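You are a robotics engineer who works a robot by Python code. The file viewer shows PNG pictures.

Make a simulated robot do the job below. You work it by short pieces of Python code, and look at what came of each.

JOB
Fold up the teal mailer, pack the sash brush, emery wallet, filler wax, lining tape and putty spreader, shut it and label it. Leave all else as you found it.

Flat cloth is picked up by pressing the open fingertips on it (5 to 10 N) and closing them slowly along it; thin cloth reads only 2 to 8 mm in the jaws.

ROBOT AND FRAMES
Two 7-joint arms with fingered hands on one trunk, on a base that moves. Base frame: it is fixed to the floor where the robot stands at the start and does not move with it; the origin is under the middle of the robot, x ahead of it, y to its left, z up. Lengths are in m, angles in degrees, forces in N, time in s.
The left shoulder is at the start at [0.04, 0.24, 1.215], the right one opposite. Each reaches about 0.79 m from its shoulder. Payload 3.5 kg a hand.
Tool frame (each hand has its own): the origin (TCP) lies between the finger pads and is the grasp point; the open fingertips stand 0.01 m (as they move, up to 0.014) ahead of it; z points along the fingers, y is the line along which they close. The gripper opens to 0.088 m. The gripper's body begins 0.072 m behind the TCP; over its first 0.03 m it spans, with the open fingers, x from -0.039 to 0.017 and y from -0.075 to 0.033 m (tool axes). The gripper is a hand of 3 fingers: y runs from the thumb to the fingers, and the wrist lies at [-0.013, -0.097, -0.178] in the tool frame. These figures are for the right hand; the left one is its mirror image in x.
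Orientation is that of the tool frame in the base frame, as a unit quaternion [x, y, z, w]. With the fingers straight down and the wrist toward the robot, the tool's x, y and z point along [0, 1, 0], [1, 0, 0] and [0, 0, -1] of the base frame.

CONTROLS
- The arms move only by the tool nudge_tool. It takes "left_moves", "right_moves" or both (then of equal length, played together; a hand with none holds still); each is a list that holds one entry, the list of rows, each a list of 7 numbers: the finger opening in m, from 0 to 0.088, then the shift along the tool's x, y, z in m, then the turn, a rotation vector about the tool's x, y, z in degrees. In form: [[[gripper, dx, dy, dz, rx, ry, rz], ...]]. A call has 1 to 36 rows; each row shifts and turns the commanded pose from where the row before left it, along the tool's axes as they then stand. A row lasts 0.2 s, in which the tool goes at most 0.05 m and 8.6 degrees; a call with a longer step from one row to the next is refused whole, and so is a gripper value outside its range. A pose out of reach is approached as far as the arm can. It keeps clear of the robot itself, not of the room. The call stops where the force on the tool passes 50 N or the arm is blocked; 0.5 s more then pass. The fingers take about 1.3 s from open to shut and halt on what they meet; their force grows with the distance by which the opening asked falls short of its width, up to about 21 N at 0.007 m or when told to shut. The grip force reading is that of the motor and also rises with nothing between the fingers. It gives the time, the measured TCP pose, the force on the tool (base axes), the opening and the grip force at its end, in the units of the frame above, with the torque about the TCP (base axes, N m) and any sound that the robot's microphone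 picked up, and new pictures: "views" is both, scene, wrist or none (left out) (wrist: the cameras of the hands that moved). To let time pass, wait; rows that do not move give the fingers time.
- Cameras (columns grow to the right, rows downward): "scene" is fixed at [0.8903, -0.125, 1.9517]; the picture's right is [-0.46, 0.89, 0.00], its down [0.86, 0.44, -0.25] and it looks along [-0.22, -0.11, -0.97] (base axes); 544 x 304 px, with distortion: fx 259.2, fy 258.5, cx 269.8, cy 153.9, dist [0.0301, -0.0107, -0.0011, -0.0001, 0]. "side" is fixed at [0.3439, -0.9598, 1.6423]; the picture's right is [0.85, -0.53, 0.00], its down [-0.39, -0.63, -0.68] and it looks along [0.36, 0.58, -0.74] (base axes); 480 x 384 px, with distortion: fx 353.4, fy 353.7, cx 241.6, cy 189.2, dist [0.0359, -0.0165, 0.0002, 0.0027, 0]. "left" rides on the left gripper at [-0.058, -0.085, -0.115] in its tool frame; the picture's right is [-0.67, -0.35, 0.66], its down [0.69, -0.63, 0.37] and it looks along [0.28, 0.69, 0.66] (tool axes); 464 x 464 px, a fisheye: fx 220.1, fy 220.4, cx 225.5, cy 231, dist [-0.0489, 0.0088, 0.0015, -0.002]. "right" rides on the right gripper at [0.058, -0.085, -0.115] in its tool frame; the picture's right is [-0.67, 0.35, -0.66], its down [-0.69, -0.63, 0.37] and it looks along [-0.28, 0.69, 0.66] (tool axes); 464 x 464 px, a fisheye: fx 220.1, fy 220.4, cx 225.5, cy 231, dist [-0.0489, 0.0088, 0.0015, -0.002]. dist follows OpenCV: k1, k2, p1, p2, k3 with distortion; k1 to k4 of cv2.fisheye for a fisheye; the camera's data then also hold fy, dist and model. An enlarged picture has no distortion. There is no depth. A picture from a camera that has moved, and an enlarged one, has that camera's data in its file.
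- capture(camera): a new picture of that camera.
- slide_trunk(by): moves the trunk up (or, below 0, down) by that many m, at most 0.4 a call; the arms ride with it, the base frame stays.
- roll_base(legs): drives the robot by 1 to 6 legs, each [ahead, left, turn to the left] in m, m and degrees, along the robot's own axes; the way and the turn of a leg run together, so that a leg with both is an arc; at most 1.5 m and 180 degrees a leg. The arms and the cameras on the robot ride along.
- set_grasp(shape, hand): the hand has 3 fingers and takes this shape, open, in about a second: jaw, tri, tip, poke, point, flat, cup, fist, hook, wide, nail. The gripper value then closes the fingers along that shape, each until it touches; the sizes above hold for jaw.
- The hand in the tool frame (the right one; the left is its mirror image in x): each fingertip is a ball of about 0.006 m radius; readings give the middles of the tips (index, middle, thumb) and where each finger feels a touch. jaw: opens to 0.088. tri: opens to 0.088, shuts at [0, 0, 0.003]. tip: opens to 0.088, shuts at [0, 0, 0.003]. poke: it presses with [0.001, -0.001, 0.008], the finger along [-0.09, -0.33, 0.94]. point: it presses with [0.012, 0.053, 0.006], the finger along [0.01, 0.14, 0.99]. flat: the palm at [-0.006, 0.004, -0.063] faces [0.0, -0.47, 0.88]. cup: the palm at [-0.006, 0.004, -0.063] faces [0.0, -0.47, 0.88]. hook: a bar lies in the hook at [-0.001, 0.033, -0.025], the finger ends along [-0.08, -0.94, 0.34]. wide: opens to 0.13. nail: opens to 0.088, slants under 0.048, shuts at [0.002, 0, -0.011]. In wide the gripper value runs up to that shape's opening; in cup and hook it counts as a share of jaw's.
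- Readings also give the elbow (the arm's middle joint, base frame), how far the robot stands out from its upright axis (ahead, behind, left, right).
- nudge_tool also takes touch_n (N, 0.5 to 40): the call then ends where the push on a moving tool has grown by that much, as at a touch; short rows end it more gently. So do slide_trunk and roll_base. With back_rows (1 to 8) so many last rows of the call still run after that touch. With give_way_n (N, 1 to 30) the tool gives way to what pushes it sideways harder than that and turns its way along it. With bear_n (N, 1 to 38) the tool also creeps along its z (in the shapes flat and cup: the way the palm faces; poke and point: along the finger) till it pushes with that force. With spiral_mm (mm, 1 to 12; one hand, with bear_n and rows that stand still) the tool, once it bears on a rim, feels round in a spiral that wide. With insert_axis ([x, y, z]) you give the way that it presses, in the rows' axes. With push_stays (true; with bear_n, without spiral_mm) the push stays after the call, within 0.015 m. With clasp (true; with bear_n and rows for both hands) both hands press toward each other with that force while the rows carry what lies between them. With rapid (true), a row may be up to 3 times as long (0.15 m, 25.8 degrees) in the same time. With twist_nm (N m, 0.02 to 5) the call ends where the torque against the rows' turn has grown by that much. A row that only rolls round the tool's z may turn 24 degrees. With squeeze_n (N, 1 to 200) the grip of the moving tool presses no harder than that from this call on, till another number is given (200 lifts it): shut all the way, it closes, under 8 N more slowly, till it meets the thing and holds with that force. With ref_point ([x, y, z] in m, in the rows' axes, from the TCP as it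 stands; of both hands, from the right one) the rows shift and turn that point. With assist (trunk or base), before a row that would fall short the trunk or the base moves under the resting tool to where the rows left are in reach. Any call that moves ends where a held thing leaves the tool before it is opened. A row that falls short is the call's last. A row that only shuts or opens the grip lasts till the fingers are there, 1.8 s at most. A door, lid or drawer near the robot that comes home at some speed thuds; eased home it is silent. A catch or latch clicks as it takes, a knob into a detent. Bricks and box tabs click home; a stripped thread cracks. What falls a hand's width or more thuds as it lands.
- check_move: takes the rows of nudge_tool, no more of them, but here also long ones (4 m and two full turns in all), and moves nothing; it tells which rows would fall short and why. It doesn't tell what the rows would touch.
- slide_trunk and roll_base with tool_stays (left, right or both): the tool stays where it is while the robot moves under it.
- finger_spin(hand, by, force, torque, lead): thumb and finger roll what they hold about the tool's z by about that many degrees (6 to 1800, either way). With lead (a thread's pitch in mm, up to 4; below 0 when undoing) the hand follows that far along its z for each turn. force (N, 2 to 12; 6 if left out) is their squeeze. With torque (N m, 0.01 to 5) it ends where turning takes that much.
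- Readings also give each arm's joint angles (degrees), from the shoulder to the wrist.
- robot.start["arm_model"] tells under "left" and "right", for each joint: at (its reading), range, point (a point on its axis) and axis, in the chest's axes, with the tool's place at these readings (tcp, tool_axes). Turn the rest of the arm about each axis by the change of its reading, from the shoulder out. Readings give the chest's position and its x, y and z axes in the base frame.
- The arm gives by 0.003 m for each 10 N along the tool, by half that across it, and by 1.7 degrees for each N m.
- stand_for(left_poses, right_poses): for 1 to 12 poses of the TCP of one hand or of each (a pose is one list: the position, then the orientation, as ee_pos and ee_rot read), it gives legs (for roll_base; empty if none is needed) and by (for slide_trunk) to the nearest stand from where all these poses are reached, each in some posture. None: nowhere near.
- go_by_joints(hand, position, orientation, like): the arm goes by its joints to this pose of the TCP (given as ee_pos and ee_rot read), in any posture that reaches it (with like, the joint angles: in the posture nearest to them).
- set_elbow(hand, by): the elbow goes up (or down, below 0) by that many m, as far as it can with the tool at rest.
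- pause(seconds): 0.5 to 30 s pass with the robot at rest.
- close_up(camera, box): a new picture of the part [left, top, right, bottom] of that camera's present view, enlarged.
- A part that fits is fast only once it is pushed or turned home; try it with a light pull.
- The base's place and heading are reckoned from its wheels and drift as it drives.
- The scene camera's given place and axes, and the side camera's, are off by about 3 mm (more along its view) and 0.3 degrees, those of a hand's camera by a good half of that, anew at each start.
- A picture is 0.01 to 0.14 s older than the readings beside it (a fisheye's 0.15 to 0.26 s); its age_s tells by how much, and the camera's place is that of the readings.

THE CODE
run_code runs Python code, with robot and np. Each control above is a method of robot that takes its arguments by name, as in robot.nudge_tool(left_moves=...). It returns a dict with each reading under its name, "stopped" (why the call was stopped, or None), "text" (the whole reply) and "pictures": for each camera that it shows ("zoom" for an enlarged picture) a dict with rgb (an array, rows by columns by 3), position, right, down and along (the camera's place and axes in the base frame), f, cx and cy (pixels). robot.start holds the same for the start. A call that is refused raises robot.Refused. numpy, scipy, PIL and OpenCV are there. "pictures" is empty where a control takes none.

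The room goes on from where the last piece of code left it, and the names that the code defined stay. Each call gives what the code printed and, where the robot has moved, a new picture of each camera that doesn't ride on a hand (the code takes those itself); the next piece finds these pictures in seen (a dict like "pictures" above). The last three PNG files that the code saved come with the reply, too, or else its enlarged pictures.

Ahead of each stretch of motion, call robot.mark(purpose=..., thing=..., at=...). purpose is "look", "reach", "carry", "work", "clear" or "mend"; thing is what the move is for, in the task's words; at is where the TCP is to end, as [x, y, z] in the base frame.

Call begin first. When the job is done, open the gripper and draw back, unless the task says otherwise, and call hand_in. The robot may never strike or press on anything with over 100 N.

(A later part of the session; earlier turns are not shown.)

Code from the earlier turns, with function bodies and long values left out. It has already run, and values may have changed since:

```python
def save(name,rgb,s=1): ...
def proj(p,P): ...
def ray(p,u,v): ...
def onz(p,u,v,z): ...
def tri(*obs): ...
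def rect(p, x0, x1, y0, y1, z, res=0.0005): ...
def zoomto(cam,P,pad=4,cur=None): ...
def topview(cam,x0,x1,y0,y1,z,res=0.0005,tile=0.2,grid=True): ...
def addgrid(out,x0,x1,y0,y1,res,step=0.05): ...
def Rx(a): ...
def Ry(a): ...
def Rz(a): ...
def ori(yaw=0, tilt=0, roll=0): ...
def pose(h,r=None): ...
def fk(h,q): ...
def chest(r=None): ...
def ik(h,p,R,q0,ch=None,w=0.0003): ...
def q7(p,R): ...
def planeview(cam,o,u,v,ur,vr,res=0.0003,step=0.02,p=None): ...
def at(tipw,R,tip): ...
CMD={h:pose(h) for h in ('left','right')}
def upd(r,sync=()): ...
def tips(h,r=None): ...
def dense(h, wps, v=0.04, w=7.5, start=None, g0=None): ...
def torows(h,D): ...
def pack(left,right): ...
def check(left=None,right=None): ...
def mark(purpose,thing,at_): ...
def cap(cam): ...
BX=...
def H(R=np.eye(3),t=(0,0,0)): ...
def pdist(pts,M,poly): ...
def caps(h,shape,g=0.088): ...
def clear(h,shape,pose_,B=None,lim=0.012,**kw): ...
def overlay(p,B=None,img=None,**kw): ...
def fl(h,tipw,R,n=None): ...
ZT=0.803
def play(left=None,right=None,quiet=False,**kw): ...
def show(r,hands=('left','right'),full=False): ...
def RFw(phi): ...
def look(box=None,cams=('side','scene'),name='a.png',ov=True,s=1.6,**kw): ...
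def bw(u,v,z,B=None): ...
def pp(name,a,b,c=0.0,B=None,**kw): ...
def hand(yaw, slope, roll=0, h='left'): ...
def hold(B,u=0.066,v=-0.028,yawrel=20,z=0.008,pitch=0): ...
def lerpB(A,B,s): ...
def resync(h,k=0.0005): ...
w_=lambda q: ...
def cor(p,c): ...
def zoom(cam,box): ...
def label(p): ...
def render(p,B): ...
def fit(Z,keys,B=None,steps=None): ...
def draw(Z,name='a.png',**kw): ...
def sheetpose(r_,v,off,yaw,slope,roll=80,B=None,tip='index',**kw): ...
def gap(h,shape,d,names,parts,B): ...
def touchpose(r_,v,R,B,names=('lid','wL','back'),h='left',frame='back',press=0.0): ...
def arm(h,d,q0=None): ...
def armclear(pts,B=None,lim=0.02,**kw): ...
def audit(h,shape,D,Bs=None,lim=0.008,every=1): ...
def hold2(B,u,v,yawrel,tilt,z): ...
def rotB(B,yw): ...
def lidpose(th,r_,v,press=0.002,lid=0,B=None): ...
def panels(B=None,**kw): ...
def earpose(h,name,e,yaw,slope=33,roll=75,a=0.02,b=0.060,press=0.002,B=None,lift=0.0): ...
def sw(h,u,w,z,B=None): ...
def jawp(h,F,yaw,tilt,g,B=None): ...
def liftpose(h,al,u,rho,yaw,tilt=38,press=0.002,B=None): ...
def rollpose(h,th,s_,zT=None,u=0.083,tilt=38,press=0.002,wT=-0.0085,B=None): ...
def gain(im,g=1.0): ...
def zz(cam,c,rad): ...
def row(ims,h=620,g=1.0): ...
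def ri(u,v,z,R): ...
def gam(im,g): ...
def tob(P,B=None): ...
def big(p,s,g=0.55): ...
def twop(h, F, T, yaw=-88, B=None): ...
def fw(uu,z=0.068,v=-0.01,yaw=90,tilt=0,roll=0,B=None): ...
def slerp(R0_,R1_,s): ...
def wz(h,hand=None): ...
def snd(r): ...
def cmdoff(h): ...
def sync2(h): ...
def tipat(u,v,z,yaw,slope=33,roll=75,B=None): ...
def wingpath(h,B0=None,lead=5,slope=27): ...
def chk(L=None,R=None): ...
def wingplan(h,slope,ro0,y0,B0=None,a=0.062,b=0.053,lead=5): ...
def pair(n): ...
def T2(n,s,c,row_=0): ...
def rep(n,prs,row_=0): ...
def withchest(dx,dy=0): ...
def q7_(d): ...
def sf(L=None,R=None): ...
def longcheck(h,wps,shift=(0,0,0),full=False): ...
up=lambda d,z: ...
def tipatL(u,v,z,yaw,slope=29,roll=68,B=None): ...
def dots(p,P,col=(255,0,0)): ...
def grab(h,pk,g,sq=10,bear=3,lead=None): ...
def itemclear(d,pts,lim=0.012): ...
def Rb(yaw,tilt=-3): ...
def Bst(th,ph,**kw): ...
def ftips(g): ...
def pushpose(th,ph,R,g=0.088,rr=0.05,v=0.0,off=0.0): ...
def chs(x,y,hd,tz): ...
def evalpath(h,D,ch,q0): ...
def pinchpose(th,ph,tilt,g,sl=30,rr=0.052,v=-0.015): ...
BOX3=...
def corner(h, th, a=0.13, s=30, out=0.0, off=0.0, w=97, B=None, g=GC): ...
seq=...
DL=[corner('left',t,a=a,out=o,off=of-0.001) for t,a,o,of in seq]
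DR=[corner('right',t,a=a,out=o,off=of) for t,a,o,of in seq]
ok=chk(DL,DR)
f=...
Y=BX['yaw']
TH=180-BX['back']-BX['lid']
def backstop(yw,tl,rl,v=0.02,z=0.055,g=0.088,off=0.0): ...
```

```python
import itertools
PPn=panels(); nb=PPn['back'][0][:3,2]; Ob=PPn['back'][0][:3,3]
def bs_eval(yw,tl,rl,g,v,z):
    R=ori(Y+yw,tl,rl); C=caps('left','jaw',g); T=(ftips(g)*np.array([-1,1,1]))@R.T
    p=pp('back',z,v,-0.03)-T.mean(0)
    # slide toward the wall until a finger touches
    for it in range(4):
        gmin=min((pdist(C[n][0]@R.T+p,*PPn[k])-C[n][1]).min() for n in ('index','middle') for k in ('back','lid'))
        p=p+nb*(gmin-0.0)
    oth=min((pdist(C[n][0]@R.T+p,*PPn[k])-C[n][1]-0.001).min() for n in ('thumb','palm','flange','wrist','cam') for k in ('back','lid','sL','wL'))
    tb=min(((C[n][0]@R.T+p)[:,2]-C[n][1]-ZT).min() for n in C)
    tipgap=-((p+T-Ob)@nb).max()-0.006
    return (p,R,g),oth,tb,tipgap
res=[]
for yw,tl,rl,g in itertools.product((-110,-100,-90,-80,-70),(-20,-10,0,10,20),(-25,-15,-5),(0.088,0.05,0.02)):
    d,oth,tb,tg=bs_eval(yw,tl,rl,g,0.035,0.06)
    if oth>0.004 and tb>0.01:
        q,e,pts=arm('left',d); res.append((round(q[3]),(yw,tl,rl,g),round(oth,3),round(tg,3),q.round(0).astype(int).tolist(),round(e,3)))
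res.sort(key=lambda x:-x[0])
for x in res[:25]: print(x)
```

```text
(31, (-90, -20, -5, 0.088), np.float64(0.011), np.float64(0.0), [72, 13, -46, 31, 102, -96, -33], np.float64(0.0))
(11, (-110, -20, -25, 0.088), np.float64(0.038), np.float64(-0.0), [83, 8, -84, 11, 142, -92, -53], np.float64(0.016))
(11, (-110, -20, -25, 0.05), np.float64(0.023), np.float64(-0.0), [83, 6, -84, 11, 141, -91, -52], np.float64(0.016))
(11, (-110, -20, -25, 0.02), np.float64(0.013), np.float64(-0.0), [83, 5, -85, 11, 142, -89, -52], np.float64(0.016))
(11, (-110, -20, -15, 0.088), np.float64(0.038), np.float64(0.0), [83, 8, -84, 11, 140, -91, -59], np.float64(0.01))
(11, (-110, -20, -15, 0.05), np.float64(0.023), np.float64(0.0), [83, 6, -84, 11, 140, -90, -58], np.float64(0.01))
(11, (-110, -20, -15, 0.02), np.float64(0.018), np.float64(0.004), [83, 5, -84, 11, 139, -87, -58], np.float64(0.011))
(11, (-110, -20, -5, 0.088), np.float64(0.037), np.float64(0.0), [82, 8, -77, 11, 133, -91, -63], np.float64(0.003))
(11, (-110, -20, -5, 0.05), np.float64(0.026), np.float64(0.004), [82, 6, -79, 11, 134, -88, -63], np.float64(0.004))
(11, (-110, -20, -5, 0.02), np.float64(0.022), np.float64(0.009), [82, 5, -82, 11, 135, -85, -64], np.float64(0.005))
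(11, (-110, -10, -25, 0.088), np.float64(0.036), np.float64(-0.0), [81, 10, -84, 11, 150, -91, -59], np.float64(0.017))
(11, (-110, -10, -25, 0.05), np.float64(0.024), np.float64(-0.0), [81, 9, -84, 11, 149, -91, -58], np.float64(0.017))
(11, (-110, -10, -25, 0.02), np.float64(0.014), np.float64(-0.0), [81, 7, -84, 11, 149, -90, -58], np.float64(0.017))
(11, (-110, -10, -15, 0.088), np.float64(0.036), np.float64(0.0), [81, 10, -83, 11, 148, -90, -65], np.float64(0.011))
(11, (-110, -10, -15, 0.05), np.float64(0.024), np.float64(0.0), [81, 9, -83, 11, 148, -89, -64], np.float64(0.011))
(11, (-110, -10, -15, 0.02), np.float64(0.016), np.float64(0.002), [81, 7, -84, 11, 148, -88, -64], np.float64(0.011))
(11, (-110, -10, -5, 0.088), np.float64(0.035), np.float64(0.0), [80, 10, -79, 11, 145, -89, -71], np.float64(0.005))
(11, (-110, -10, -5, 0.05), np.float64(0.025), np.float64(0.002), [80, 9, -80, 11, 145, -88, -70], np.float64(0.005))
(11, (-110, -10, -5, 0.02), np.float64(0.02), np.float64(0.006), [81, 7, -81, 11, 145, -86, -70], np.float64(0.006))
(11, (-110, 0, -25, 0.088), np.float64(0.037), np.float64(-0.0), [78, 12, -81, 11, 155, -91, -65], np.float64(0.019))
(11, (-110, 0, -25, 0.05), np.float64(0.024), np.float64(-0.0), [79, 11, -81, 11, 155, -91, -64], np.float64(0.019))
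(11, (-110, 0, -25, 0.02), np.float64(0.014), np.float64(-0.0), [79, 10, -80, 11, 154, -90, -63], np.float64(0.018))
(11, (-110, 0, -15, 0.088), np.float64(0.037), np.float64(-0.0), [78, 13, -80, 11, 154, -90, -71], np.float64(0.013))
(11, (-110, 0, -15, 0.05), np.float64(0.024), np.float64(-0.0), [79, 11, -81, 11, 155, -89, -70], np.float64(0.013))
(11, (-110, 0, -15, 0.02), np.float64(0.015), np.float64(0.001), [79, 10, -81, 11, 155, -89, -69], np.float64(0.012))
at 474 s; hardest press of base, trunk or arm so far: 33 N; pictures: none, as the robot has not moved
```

```python
res=[]
for yw,tl,rl,v_ in itertools.product((-70,-60,-50),(0,12,24),(-20,-10,0),(0.055,0.065,0.075)):
    d,oth,tb,tg=bs_eval(yw,tl,rl,0.088,v_,0.06)
    if oth>0.003 and tb>0.008:
        q,e,pts=arm('left',d); res.append((round(q[3]),(yw,tl,rl,v_),round(oth,3),round(tg,3),q.round(0).astype(int).tolist(),round(e,3)))
res.sort(key=lambda x:(x[1][3],-x[0]))
for x in res: print(x)
for yw,tl,rl in ((30,40,0),(40,40,0),(20,35,15),(0,40,30)):
    R=ori(Y+yw,tl,rl); SS=[(37,45,0.057),(37,65,0.055),(33,90,0.053),(27,105,0.051),(21,104,0.05)]
    D=[pushpose(t,p_,R,rr=rr,v=0.05,off=-0.003) for t,p_,rr in SS]; print((yw,tl,rl))
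    audit('right','jaw',D,[Bst(s[0],s[1]) for s in SS],lim=0.01,every=2)
    print(longcheck('right',[(CMD['right'][0]+np.array([-0.02,-0.02,0.09]),CMD['right'][1])]+D))
```

```text
(41, (-70, 0, -20, 0.055), np.float64(0.004), np.float64(-0.0), [60, 23, -38, 41, 117, -88, -25], np.float64(0.0))
(39, (-70, 12, -20, 0.055), np.float64(0.004), np.float64(-0.0), [55, 23, -31, 39, 122, -85, -38], np.float64(0.0))
(68, (-70, 0, 0, 0.065), np.float64(0.011), np.float64(0.005), [51, 31, -40, 68, 95, -72, -21], np.float64(0.0))
(67, (-60, 0, -10, 0.065), np.float64(0.006), np.float64(0.003), [50, 32, -40, 67, 99, -72, -10], np.float64(0.0))
(67, (-60, 12, -10, 0.065), np.float64(0.005), np.float64(0.007), [44, 32, -35, 67, 103, -62, -25], np.float64(0.0))
(66, (-70, 12, 0, 0.065), np.float64(0.008), np.float64(0.009), [45, 31, -35, 66, 102, -63, -37], np.float64(0.0))
(62, (-60, 24, -10, 0.065), np.float64(0.005), np.float64(0.011), [39, 28, -28, 62, 112, -59, -45], np.float64(0.0))
(60, (-70, 24, 0, 0.065), np.float64(0.007), np.float64(0.012), [40, 27, -27, 60, 112, -61, -55], np.float64(0.0))
(57, (-70, 0, -10, 0.065), np.float64(0.012), np.float64(0.001), [55, 29, -40, 57, 108, -79, -23], np.float64(0.0))
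(57, (-60, 0, -20, 0.065), np.float64(0.008), np.float64(0.0), [53, 30, -40, 57, 112, -78, -13], np.float64(0.0))
(56, (-60, 12, -20, 0.065), np.float64(0.009), np.float64(0.002), [47, 29, -34, 56, 116, -72, -28], np.float64(0.0))
(55, (-70, 12, -10, 0.065), np.float64(0.011), np.float64(0.003), [49, 29, -34, 55, 114, -73, -38], np.float64(0.0))
(50, (-60, 24, -20, 0.065), np.float64(0.005), np.float64(0.006), [44, 25, -26, 50, 124, -71, -46], np.float64(0.0))
(48, (-70, 24, -10, 0.065), np.float64(0.012), np.float64(0.007), [46, 25, -26, 48, 122, -74, -54], np.float64(0.0))
(41, (-70, 0, -20, 0.065), np.float64(0.014), np.float64(-0.0), [59, 24, -37, 41, 117, -89, -25], np.float64(0.0))
(39, (-70, 12, -20, 0.065), np.float64(0.013), np.float64(-0.0), [55, 24, -31, 39, 123, -86, -39], np.float64(0.0))
(26, (-70, 24, -20, 0.065), np.float64(0.012), np.float64(0.002), [55, 19, -21, 26, 129, -90, -55], np.float64(0.0))
(76, (-60, 0, 0, 0.075), np.float64(0.011), np.float64(0.007), [46, 33, -38, 76, 85, -70, -7], np.float64(0.0))
(76, (-50, 0, -10, 0.075), np.float64(0.007), np.float64(0.004), [46, 33, -38, 76, 88, -70, 4], np.float64(0.0))
(76, (-50, 12, -10, 0.075), np.float64(0.007), np.float64(0.009), [39, 32, -33, 76, 89, -57, -11], np.float64(0.0))
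(75, (-60, 12, 0, 0.075), np.float64(0.01), np.float64(0.012), [40, 32, -33, 75, 88, -58, -22], np.float64(0.0))
(73, (-50, 24, -10, 0.075), np.float64(0.005), np.float64(0.015), [34, 30, -29, 73, 99, -47, -33], np.float64(0.0))
(71, (-60, 24, 0, 0.075), np.float64(0.004), np.float64(0.017), [35, 30, -29, 71, 100, -49, -44], np.float64(0.0))
(68, (-70, 0, 0, 0.075), np.float64(0.02), np.float64(0.005), [50, 32, -40, 68, 96, -72, -22], np.float64(0.0))
(68, (-60, 0, -10, 0.075), np.float64(0.016), np.float64(0.003), [50, 33, -40, 68, 100, -72, -10], np.float64(0.0))
(68, (-50, 0, -20, 0.075), np.float64(0.01), np.float64(0.002), [48, 34, -40, 68, 103, -70, -1], np.float64(0.0))
(68, (-50, 12, -20, 0.075), np.float64(0.01), np.float64(0.005), [42, 33, -35, 68, 106, -60, -17], np.float64(0.0))
(67, (-60, 12, -10, 0.075), np.float64(0.014), np.float64(0.007), [44, 32, -35, 67, 104, -63, -26], np.float64(0.0))
(66, (-70, 12, 0, 0.075), np.float64(0.017), np.float64(0.009), [45, 32, -34, 66, 103, -64, -38], np.float64(0.0))
(64, (-50, 24, -20, 0.075), np.float64(0.006), np.float64(0.01), [37, 29, -28, 64, 115, -57, -38], np.float64(0.0))
(62, (-60, 24, -10, 0.075), np.float64(0.009), np.float64(0.011), [39, 29, -28, 62, 114, -60, -46], np.float64(0.0))
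(60, (-70, 24, 0, 0.075), np.float64(0.008), np.float64(0.012), [40, 28, -27, 60, 113, -62, -56], np.float64(0.0))
(57, (-70, 0, -10, 0.075), np.float64(0.022), np.float64(0.001), [54, 30, -40, 57, 109, -79, -24], np.float64(0.0))
(57, (-60, 0, -20, 0.075), np.float64(0.018), np.float64(0.0), [53, 31, -40, 57, 112, -78, -14], np.float64(0.0))
(56, (-60, 12, -20, 0.075), np.float64(0.018), np.float64(0.002), [47, 30, -34, 56, 117, -72, -29], np.float64(0.0))
(55, (-70, 12, -10, 0.075), np.float64(0.02), np.float64(0.003), [49, 29, -34, 55, 115, -74, -38], np.float64(0.0))
(50, (-60, 24, -20, 0.075), np.float64(0.014), np.float64(0.006), [43, 26, -25, 50, 124, -72, -46], np.float64(0.0))
(48, (-70, 24, -10, 0.075), np.float64(0.014), np.float64(0.007), [45, 25, -25, 48, 123, -75, -54], np.float64(0.0))
(41, (-70, 0, -20, 0.075), np.float64(0.024), np.float64(-0.0), [59, 25, -37, 41, 118, -89, -26], np.float64(0.0))
(39, (-70, 12, -20, 0.075), np.float64(0.022), np.float64(-0.0), [54, 25, -31, 39, 123, -87, -39], np.float64(0.0))
(25, (-70, 24, -20, 0.075), np.float64(0.017), np.float64(0.002), [55, 20, -21, 25, 129, -91, -55], np.float64(0.0))
(30, 40, 0)
0 ['index-tuck -1', 'middle-tuck -2'] [] [  9  23 -56 133 -12 -60  58] 0.0 elb [ 0.23 -0.56  0.93]
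2 ['index-tuck 4', 'middle-tuck -3'] [] [  8  24 -56 124 -20 -49  62] 0.0 elb [ 0.23 -0.56  0.93]
4 ['index-front 8', 'index-tuck 5', 'middle-tuck -3'] [] [  6  23 -55 116 -29 -41  65] 0.0 elb [ 0.22 -0.56  0.93]
every row is in reach
(40, 40, 0)
0 ['index-tuck -0', 'middle-tuck -2'] [] [ 19  35 -58 134  -5 -52  62] 0.0 elb [ 0.29 -0.61  0.97]
2 ['index-tuck 6', 'middle-tuck -2'] [] [ 16  34 -58 124 -13 -41  63] 0.0 elb [ 0.28 -0.61  0.96]
4 ['index-front 8', 'index-tuck 7', 'middle-tuck -3'] [] [ 13  31 -58 116 -22 -32  64] 0.0 elb [ 0.26 -0.6   0.95]
every row is in reach
(20, 35, 15)
0 ['index-tuck 2', 'middle-tuck -3'] [] [ 11  24 -55 135  -2 -64  68] 0.0 elb [ 0.25 -0.56  0.94]
2 ['index-tuck 5', 'middle-tuck -3'] [] [ 10  25 -55 126 -10 -53  70] 0.0 elb [ 0.24 -0.57  0.94]
4 ['index-front 10', 'index-tuck 5', 'middle-tuck -2'] [] [  8  25 -55 118 -18 -44  72] 0.0 elb [ 0.23 -0.57  0.93]
every row is in reach
(0, 40, 30)
0 ['index-tuck 4', 'middle-tuck -2'] [] [  42   31  -88  130  107   96 -103] 0.0 elb [ 0.39 -0.57  1.01]
2 ['index-tuck 5', 'middle-tuck -3'] [] [ 42  30 -92 120 105  90 -91] 0.0 elb [ 0.39 -0.57  1.  ]
4 ['index-tuck 3', 'middle-front 10', 'middle-tuck -2'] [] [ 40  29 -94 112 103  86 -83] 0.0 elb [ 0.38 -0.56  1.  ]
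every row is in reach
at 474 s; hardest press of base, trunk or arm so far: 33 N; pictures: scene, side
```

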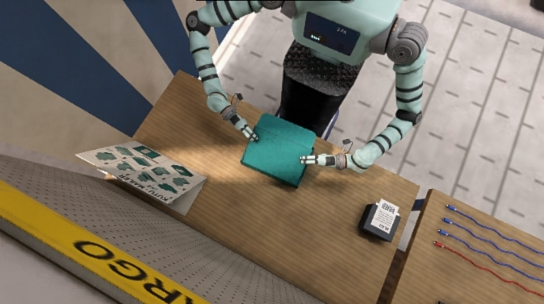

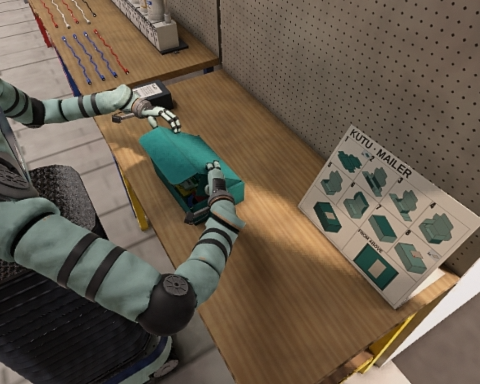

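```python
RP=ori(Y+28,40,0); VP=0.055
def byfing(u,v,z,R,g=0.088): return (bw(u,v,z)-R@ftips(g).mean(0),R,g)
print(tob(tips('right')[:2].mean(0)),tob(tips('right')[2]))
Rc=CMD['right'][1]
SS=[(37,43,0.057),(37,50,0.0565),(37,58,0.056),(36.5,66,0.055)]
PU=[pushpose(t,p_,RP,rr=rr,v=VP,off=-0.003) for t,p_,rr in SS]
h0=pushpose(37,42,RP,rr=0.057,v=VP-0.004,off=0.008)
DR=dense('right',[byfing(0.07,-0.112,0.185,slerp(Rc,RP,0.15),0.055),byfing(0.015,-0.105,0.205,slerp(Rc,RP,0.6),0.075),byfing(-0.015,-0.05,0.205,RP),byfing(-0.016,0.025,0.2,RP),h0],v=0.035)
audit('right','jaw',DR+PU,[BX]*len(DR)+[Bst(s[0],s[1]) for s in SS],lim=0.012)
print(chk(None,DR+PU))
```

```text
[ 0.0848 -0.0991  0.1568] [ 0.0556 -0.1259  0.1198]
0 ['index-lid 11'] [] [ 40  69 -62 108  10  21  58] 0.0 elb [ 0.34 -0.72  1.13]
1 ['index-lid 6', 'index-tuck 6', 'middle-lid 9', 'middle-tuck 11', 'middle-wR 11'] [] [ 30  70 -52 117  12   8  58] 0.0 elb [ 0.31 -0.73  1.12]
2 ['index-tuck 12', 'middle-lid 8', 'middle-tuck 8'] [] [ 19  68 -43 126  12  -5  59] 0.0 elb [ 0.28 -0.73  1.1 ]
3 [] [] [ 11  65 -36 134   9 -17  61] 0.0 elb [ 0.25 -0.73  1.08]
4 [] [] [  8  58 -37 139   7 -31  62] 0.0 elb [ 0.24 -0.71  1.05]
5 [] [] [ -5  32 -25 142  26 -45  26] 0.0 elb [ 0.17 -0.62  0.96]
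6 [] [] [-27 -21 -14 142  51 -67 -34] 0.002 elb [ 0.08 -0.35  0.96]
7 [] [] [-29 -21 -22 141  42 -64 -31] 0.0 elb [ 0.07 -0.34  0.96]
8 [] [] [-30 -21 -27 139  35 -59 -31] 0.0 elb [ 0.07 -0.34  0.97]
9 [] [] [-31 -21 -33 137  28 -54 -30] 0.0 elb [ 0.06 -0.34  0.97]
10 ['index-tuck 9', 'middle-tuck 8'] [] [-32 -21 -37 133  22 -49 -29] 0.0 elb [ 0.06 -0.33  0.97]
11 ['index-tuck -1', 'middle-tuck -2'] [] [-32 -20 -37 131  22 -46 -30] 0.0 elb [ 0.06 -0.34  0.97]
12 ['index-tuck -0', 'middle-tuck -2'] [] [-31 -19 -36 130  22 -44 -31] 0.0 elb [ 0.06 -0.34  0.97]
13 ['index-tuck 1', 'middle-tuck -2'] [] [-31 -19 -35 128  23 -43 -31] 0.0 elb [ 0.06 -0.35  0.97]
14 ['index-tuck 2', 'middle-tuck -2'] [] [-30 -18 -35 127  23 -41 -31] 0.0 elb [ 0.06 -0.35  0.96]
every row is in reach
at 474 s; hardest press of base, trunk or arm so far: 33 N; pictures: scene, side
```

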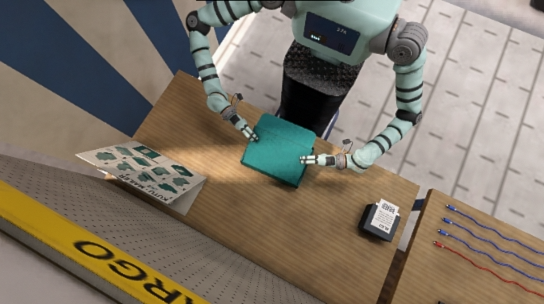

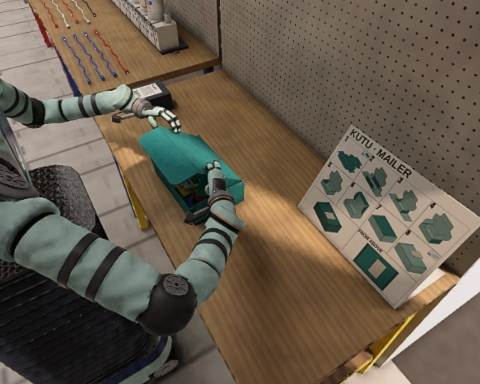

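```python
RP=ori(Y+35,40,0); RT=ori(Y+55,40,0)
PU=[pushpose(t,p_,RP,rr=rr,v=VP-0.005,off=-0.003) for t,p_,rr in SS]
h0=pushpose(37,42,RP,rr=0.057,v=VP-0.01,off=0.008)
DR=dense('right',[byfing(0.072,-0.112,0.19,slerp(Rc,RT,0.3),0.055),byfing(0.02,-0.11,0.208,RT,0.075),byfing(-0.013,-0.06,0.203,RT),byfing(-0.016,0.01,0.2,ori(Y+45,40,0)),h0],v=0.035)
audit('right','jaw',DR+PU,[BX]*len(DR)+[Bst(s[0],s[1]) for s in SS],lim=0.012)
print(chk(None,DR+PU))
```

```text
0 ['index-lid 7', 'middle-lid 11', 'thumb-wR 10'] [] [ 45  66 -67 101   6  28  58] 0.0 elb [ 0.36 -0.71  1.13]
1 [] [] [ 44  70 -65 106   7  24  58] 0.0 elb [ 0.35 -0.72  1.14]
2 ['index-lid 11', 'index-tuck 11'] [] [ 36  74 -58 117   8  13  56] 0.0 elb [ 0.32 -0.73  1.15]
3 [] [] [ 27  76 -50 126   8   3  54] 0.0 elb [ 0.29 -0.74  1.14]
4 [] [] [ 25  73 -49 130   7  -3  54] 0.0 elb [ 0.29 -0.74  1.13]
5 [] [] [ 23  69 -50 134   7 -10  54] 0.0 elb [ 0.29 -0.73  1.11]
6 [] [] [ 22  63 -50 136   7 -21  56] 0.0 elb [ 0.29 -0.72  1.07]
7 [] [] [ 21  55 -51 138   6 -32  57] 0.0 elb [ 0.29 -0.69  1.04]
8 [] [] [ 20  47 -52 138   5 -42  58] 0.0 elb [ 0.29 -0.66  1.01]
9 ['middle-tuck 11'] [] [ 17  38 -54 138   1 -52  59] 0.0 elb [ 0.28 -0.63  0.98]
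10 ['index-tuck 9', 'middle-tuck 8'] [] [ 14  30 -56 136  -4 -59  59] 0.0 elb [ 0.27 -0.59  0.95]
11 ['index-tuck -1', 'middle-tuck -3'] [] [ 14  29 -56 134  -7 -57  60] 0.0 elb [ 0.26 -0.59  0.95]
12 ['index-tuck 0', 'middle-tuck -3'] [] [ 13  29 -57 133  -8 -55  60] 0.0 elb [ 0.26 -0.59  0.95]
13 ['index-tuck 1', 'middle-tuck -3'] [] [ 13  29 -57 132 -10 -53  60] 0.0 elb [ 0.26 -0.59  0.95]
14 ['index-tuck 2', 'middle-tuck -2'] [] [ 13  29 -57 130 -11 -52  61] 0.0 elb [ 0.26 -0.59  0.95]
every row is in reach
at 474 s; hardest press of base, trunk or arm so far: 33 N; pictures: scene, side
```

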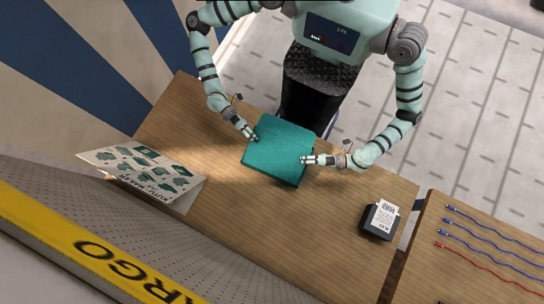

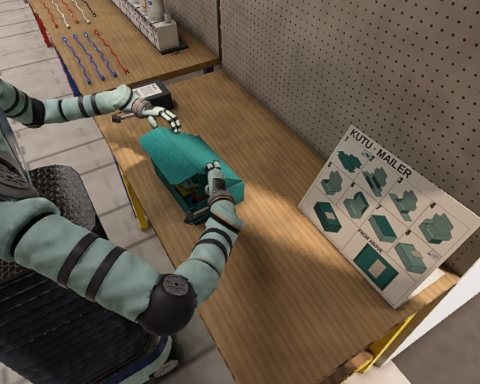

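```python
VP=0.055
PU=[pushpose(t,p_,RP,rr=rr,v=VP,off=-0.003) for t,p_,rr in SS]
h0=pushpose(37,42,RP,rr=0.057,v=VP-0.004,off=0.008)
DR=dense('right',[byfing(0.072,-0.112,0.19,slerp(Rc,RT,0.3),0.055),byfing(0.02,-0.11,0.208,RT,0.075),byfing(-0.013,-0.06,0.204,RT),byfing(-0.016,0.012,0.202,ori(Y+45,40,0)),h0],v=0.035)
mark('reach','tuck flap of the mailer',h0[0])
r=play(right=DR,quiet=True); print(r['stopped'])
if not r['stopped']:
    mark('work','tuck flap of the mailer',PU[-1][0])
    r=play(right=PU); show(r,('left',))
B1=Bst(36.5,64)
BOX4=((0.47,-0.38,0.8),(0.76,-0.06,1.02))
Z=look(BOX4,cams=('side','scene'),name='a.png',ov=False,s=1.9)
f=fit(Z,['x','y','yaw','lid','tuck'],B1); draw(Z,'a.png',**dict(B1,**f))
M=panels(dict(B1,**f))['tuck'][0]; print(((tips('right')-M[:3,3])@M[:3,:3]).round(4))
ims=[]
for h,c_ in (('left',bw(0.02,0.11,0.14)),('right',bw(-0.01,0.05,0.14))):
    p=zz(h,c_,0.08); q=big(p,1.9,0.7); ims.append(overlay(q,**dict(B1,**f)))
save('b.png',np.hstack(ims))
```

```text
None
t 477.8 stopped: None
  right [ 0.5007 -0.1961  0.933 ] err [ 0.0002 -0.0005 -0.0013] 0.4 F [-1.0, 0.4, 1.3] T [0.05, -0.14, -0.01] gap 0.0806 gf 0.1 q [ 11  28 -56 130 -11 -50  58]
  + left_touch : [None, None, [-0.0031, -0.0252, 0.007]]
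  + right_touch : [None, [-0.0119, 0.054, 0.009], None]
  + hardest press of base, trunk or arm so far : 33 N
t 477.8 stopped: None
  left [ 0.6107 -0.1068  0.944 ] err [0.0002 0.0021 0.0002] 0.4 F [0.2, -0.2, 1.1] T [0.0, -0.02, 0.0] gap 0.0428 gf 0.0 q [ 15  36 -18 100 120 -48 -40]
  + left_touch : [None, None, [-0.0031, -0.0252, 0.007]]
  + right_touch : [None, [-0.0119, 0.054, 0.009], None]
  + hardest press of base, trunk or arm so far : 33 N
fit {'x': 0.5482, 'y': -0.2273, 'yaw': 3.2, 'lid': 55.2, 'tuck': 65.3} 3947 3258
[[ 0.0605  0.0614 -0.0081]
 [ 0.0516  0.0508 -0.0039]
 [ 0.1426  0.0126  0.0184]]
at 481 s; hardest press of base, trunk or arm so far: 33 N; pictures: scene, side, a.png, b.png
```

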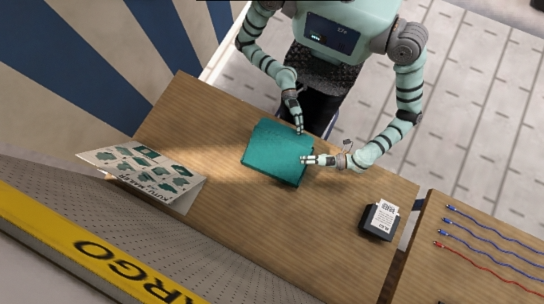

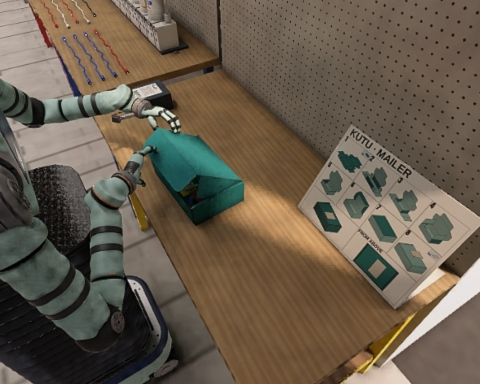

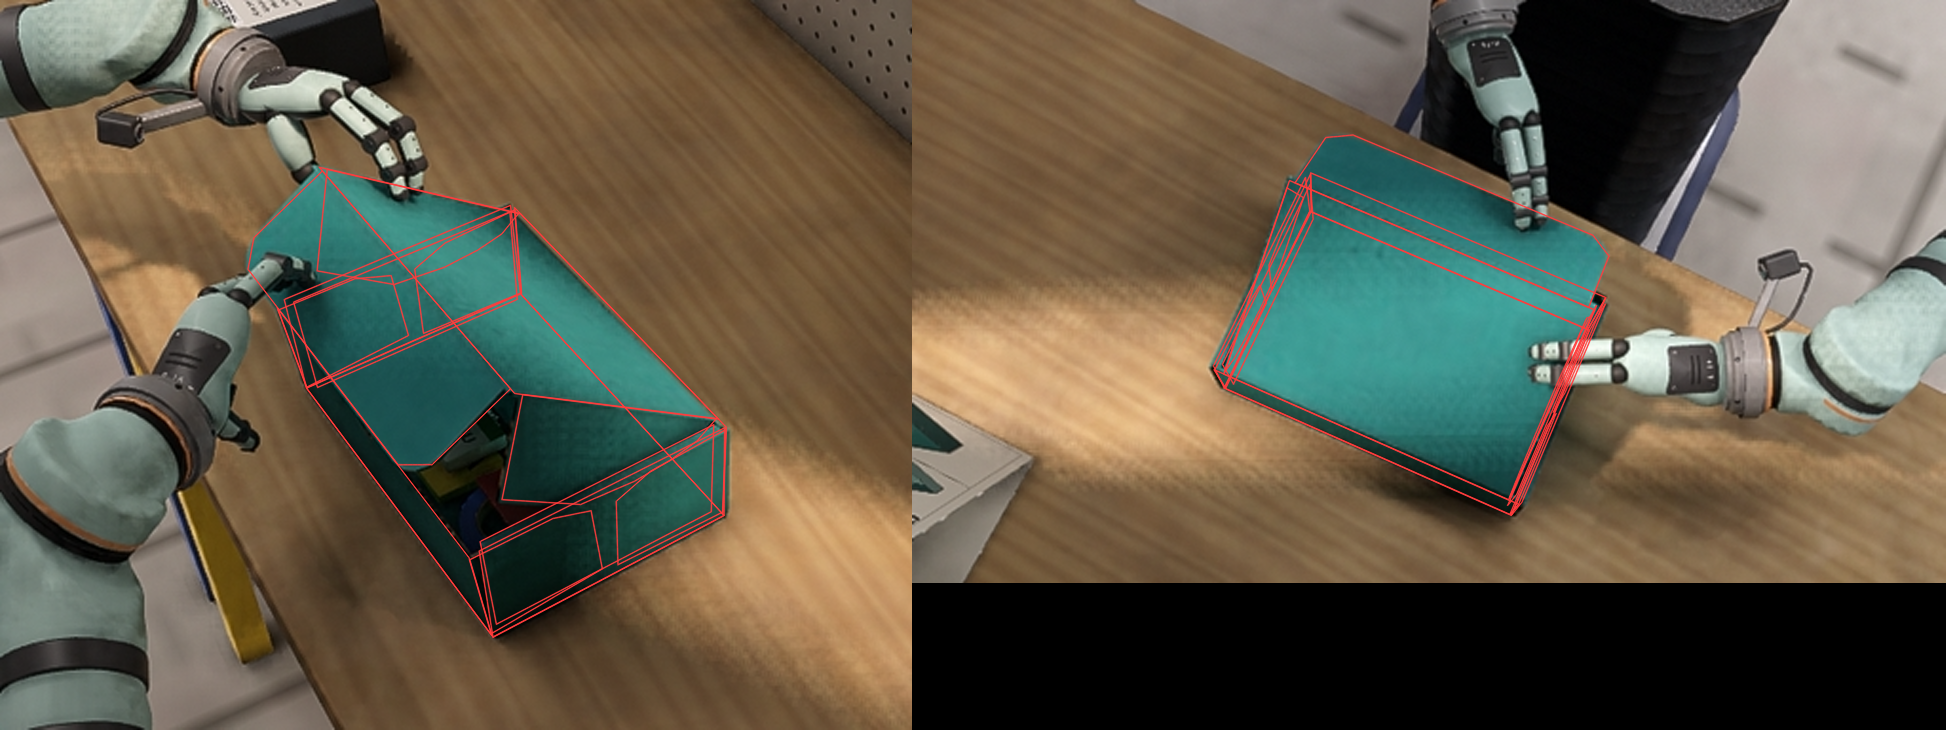

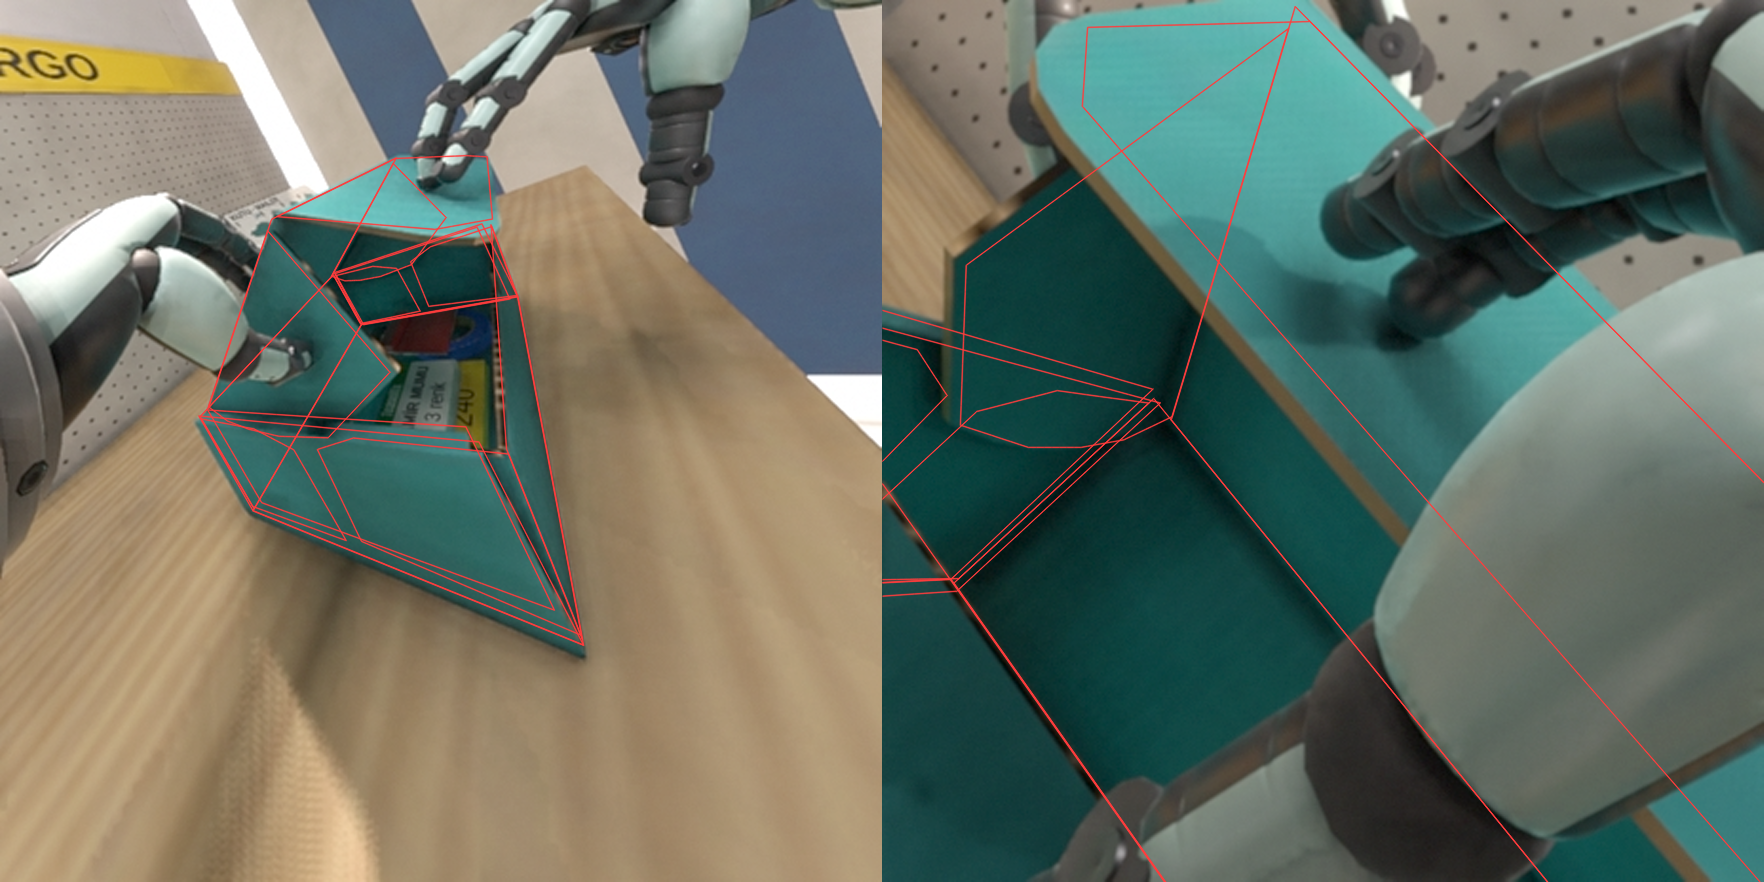

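```python
BX.update(f); BX['tuck']=66; Y=BX['yaw']
PPn=panels(); nb=PPn['back'][0][:3,2]; Ob=PPn['back'][0][:3,3]
BS,oth,tb,tg=bs_eval(-70,6,-14,0.088,0.063,0.058); print(tob(BS[0]),oth,tb,tg)
U_=Rz(Y)@np.array([1,0,0]); V_=Rz(Y)@np.array([0,1,0]); Z_=np.array([0,0,1.0])
pl,Rl=CMD['left']
DL=dense('left',[(pl+V_*0.012+Z_*0.01+U_*0.008,slerp(Rl,BS[1],0.12),0.06),(BS[0]+V_*0.012+Z_*0.068-U_*0.02,slerp(Rl,BS[1],0.7),0.085),(BS[0]+V_*0.008+Z_*0.04+U_*0.012,BS[1],0.088),(BS[0]+U_*0.009+V_*0.002+Z_*0.004,BS[1],0.088),(BS[0]+U_*0.003,BS[1],0.088),(BS[0]-U_*0.001,BS[1],0.088)],v=0.03)
audit('left','jaw',DL,lim=0.012); print(chk(DL,None))
```

```text
[0.1701 0.1094 0.0553] 0.011349707110865134 0.044079559943816404 0.0011189009833819392
0 [] [] [ 19  40 -20 100 120 -50 -34] 0.0 elb [0.29 0.2  1.  ]
1 [] [] [ 26  42 -23  95 119 -54 -31] 0.0 elb [0.32 0.2  1.01]
2 [] [] [ 32  42 -27  89 119 -59 -28] 0.0 elb [0.35 0.19 1.03]
3 [] [] [ 39  41 -31  82 119 -64 -26] 0.0 elb [0.38 0.18 1.04]
4 [] [] [ 46  39 -34  74 120 -70 -25] 0.0 elb [0.41 0.16 1.06]
5 [] [] [ 52  36 -37  64 120 -75 -26] 0.0 elb [0.43 0.14 1.07]
6 [] [] [ 58  31 -40  51 120 -81 -28] 0.0 elb [0.45 0.11 1.09]
7 ['index-back 10', 'index-lid 10'] [] [ 57  29 -40  49 119 -80 -31] 0.0 elb [0.45 0.1  1.08]
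8 ['index-back 8', 'index-lid 8'] [] [ 57  27 -40  46 118 -78 -34] 0.0 elb [0.45 0.09 1.08]
9 ['index-back 2', 'index-lid 2', 'thumb-sL 11'] [] [ 56  28 -40  48 118 -77 -33] 0.0 elb [0.45 0.09 1.07]
10 ['index-back -2', 'index-lid -2', 'thumb-sL 11'] [] [ 55  28 -41  50 117 -77 -32] 0.0 elb [0.45 0.1  1.07]
every row is in reach
at 483 s; hardest press of base, trunk or arm so far: 33 N; pictures: scene, side
```

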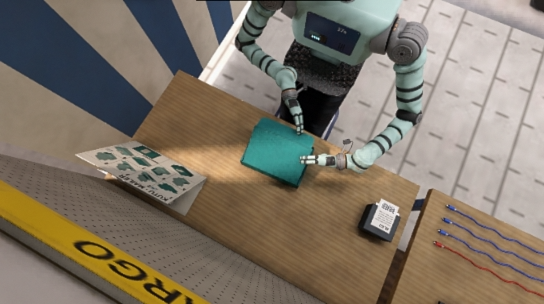

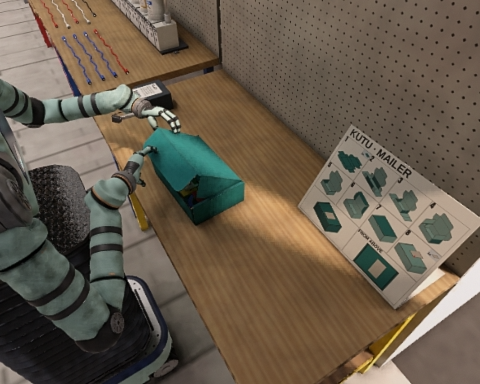

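```python
MID=np.array([-0.009,0.0495,0.003])
def push2(th,ph,rr,R=None,v=0.051,dist=0.004,B=None):
    R=RP if R is None else R
    B=dict(B or BX,lid=180-th-BX['back'],tuck=ph); return (pp('tuck',rr,v,-dist,B)-R@MID,R,0.088)
mark('reach','back wall of the mailer',BS[0])
r=play(left=DL); print(tob(tips('left')[0]))
S3=[(36,73,0.051),(35.5,80,0.050),(35,87,0.0495),(34,94,0.0485),(33,100,0.048)]
D3=[push2(*s) for s in S3]; print((D3[0][0]-CMD['right'][0]).round(4))
if not r['stopped']:
    mark('work','tuck flap of the mailer',push2(21,105,0.046)[0])
    r=play(right=D3); show(r,('left',))
B1=Bst(33,99)
Z=look(BOX4,cams=('side','scene'),name='a.png',ov=False,s=1.9)
pl_=zz('left',bw(0.03,0.11,0.11),0.08); pr_=zz('right',bw(0.0,0.06,0.11),0.08)
f=fit(Z,['x','y','yaw','lid','tuck'],B1); draw(Z,'a.png',**dict(B1,**f))
M=panels(dict(B1,**f))['tuck'][0]; print(((tips('right')-M[:3,3])@M[:3,:3]).round(4))
save('b.png',np.hstack([overlay(big(p,1.9,0.7),**dict(B1,**f)) for p in (pl_,pr_)]))
```

```text
t 485.5 stopped: None
  left [ 0.7116 -0.1076  0.8611] err [0.0007 0.001  0.0013] 0.3 F [0.8, -0.2, -0.6] T [-0.01, 0.0, -0.03] gap 0.0827 gf 0.0 q [ 54  29 -41  52 118 -77 -31]
  + right_touch : [None, [-0.0132, 0.0531, 0.0101], None]
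  + hardest press of base, trunk or arm so far : 33 N
[0.1809 0.0621 0.0603]
[ 0.0034  0.0015 -0.007 ]
t 487.1 stopped: None
  right [ 0.5194 -0.1926  0.906 ] err [-0.0001  0.0007  0.0011] 0.6 F [-4.3, -0.6, 3.6] T [0.06, -0.22, -0.01] gap 0.0806 gf 0.1 q [ 12  27 -55 122 -15 -44  59]
  + left_touch : [[-0.0095, 0.0442, -0.0127], None, None]
  + right_touch : [None, [-0.0117, 0.0518, 0.0089], None]
  + hardest press of base, trunk or arm so far : 33 N
t 487.1 stopped: None
  left [ 0.7121 -0.1076  0.8611] err [0.0012 0.001  0.0013] 0.5 F [2.7, 0.0, -0.4] T [-0.02, 0.04, 0.12] gap 0.0803 gf 0.1 q [ 54  29 -41  52 118 -77 -31]
  + left_touch : [[-0.0095, 0.0442, -0.0127], None, None]
  + right_touch : [None, [-0.0117, 0.0518, 0.0089], None]
  + hardest press of base, trunk or arm so far : 33 N
fit {'x': 0.5519, 'y': -0.2258, 'yaw': 2.6, 'lid': 59.9, 'tuck': 98.4} 8786 5037
[[ 0.0483  0.0626 -0.0172]
 [ 0.046   0.0509 -0.0076]
 [ 0.1293  0.013  -0.0457]]
at 489 s; hardest press of base, trunk or arm so far: 33 N; pictures: scene, side, a.png, b.png
```

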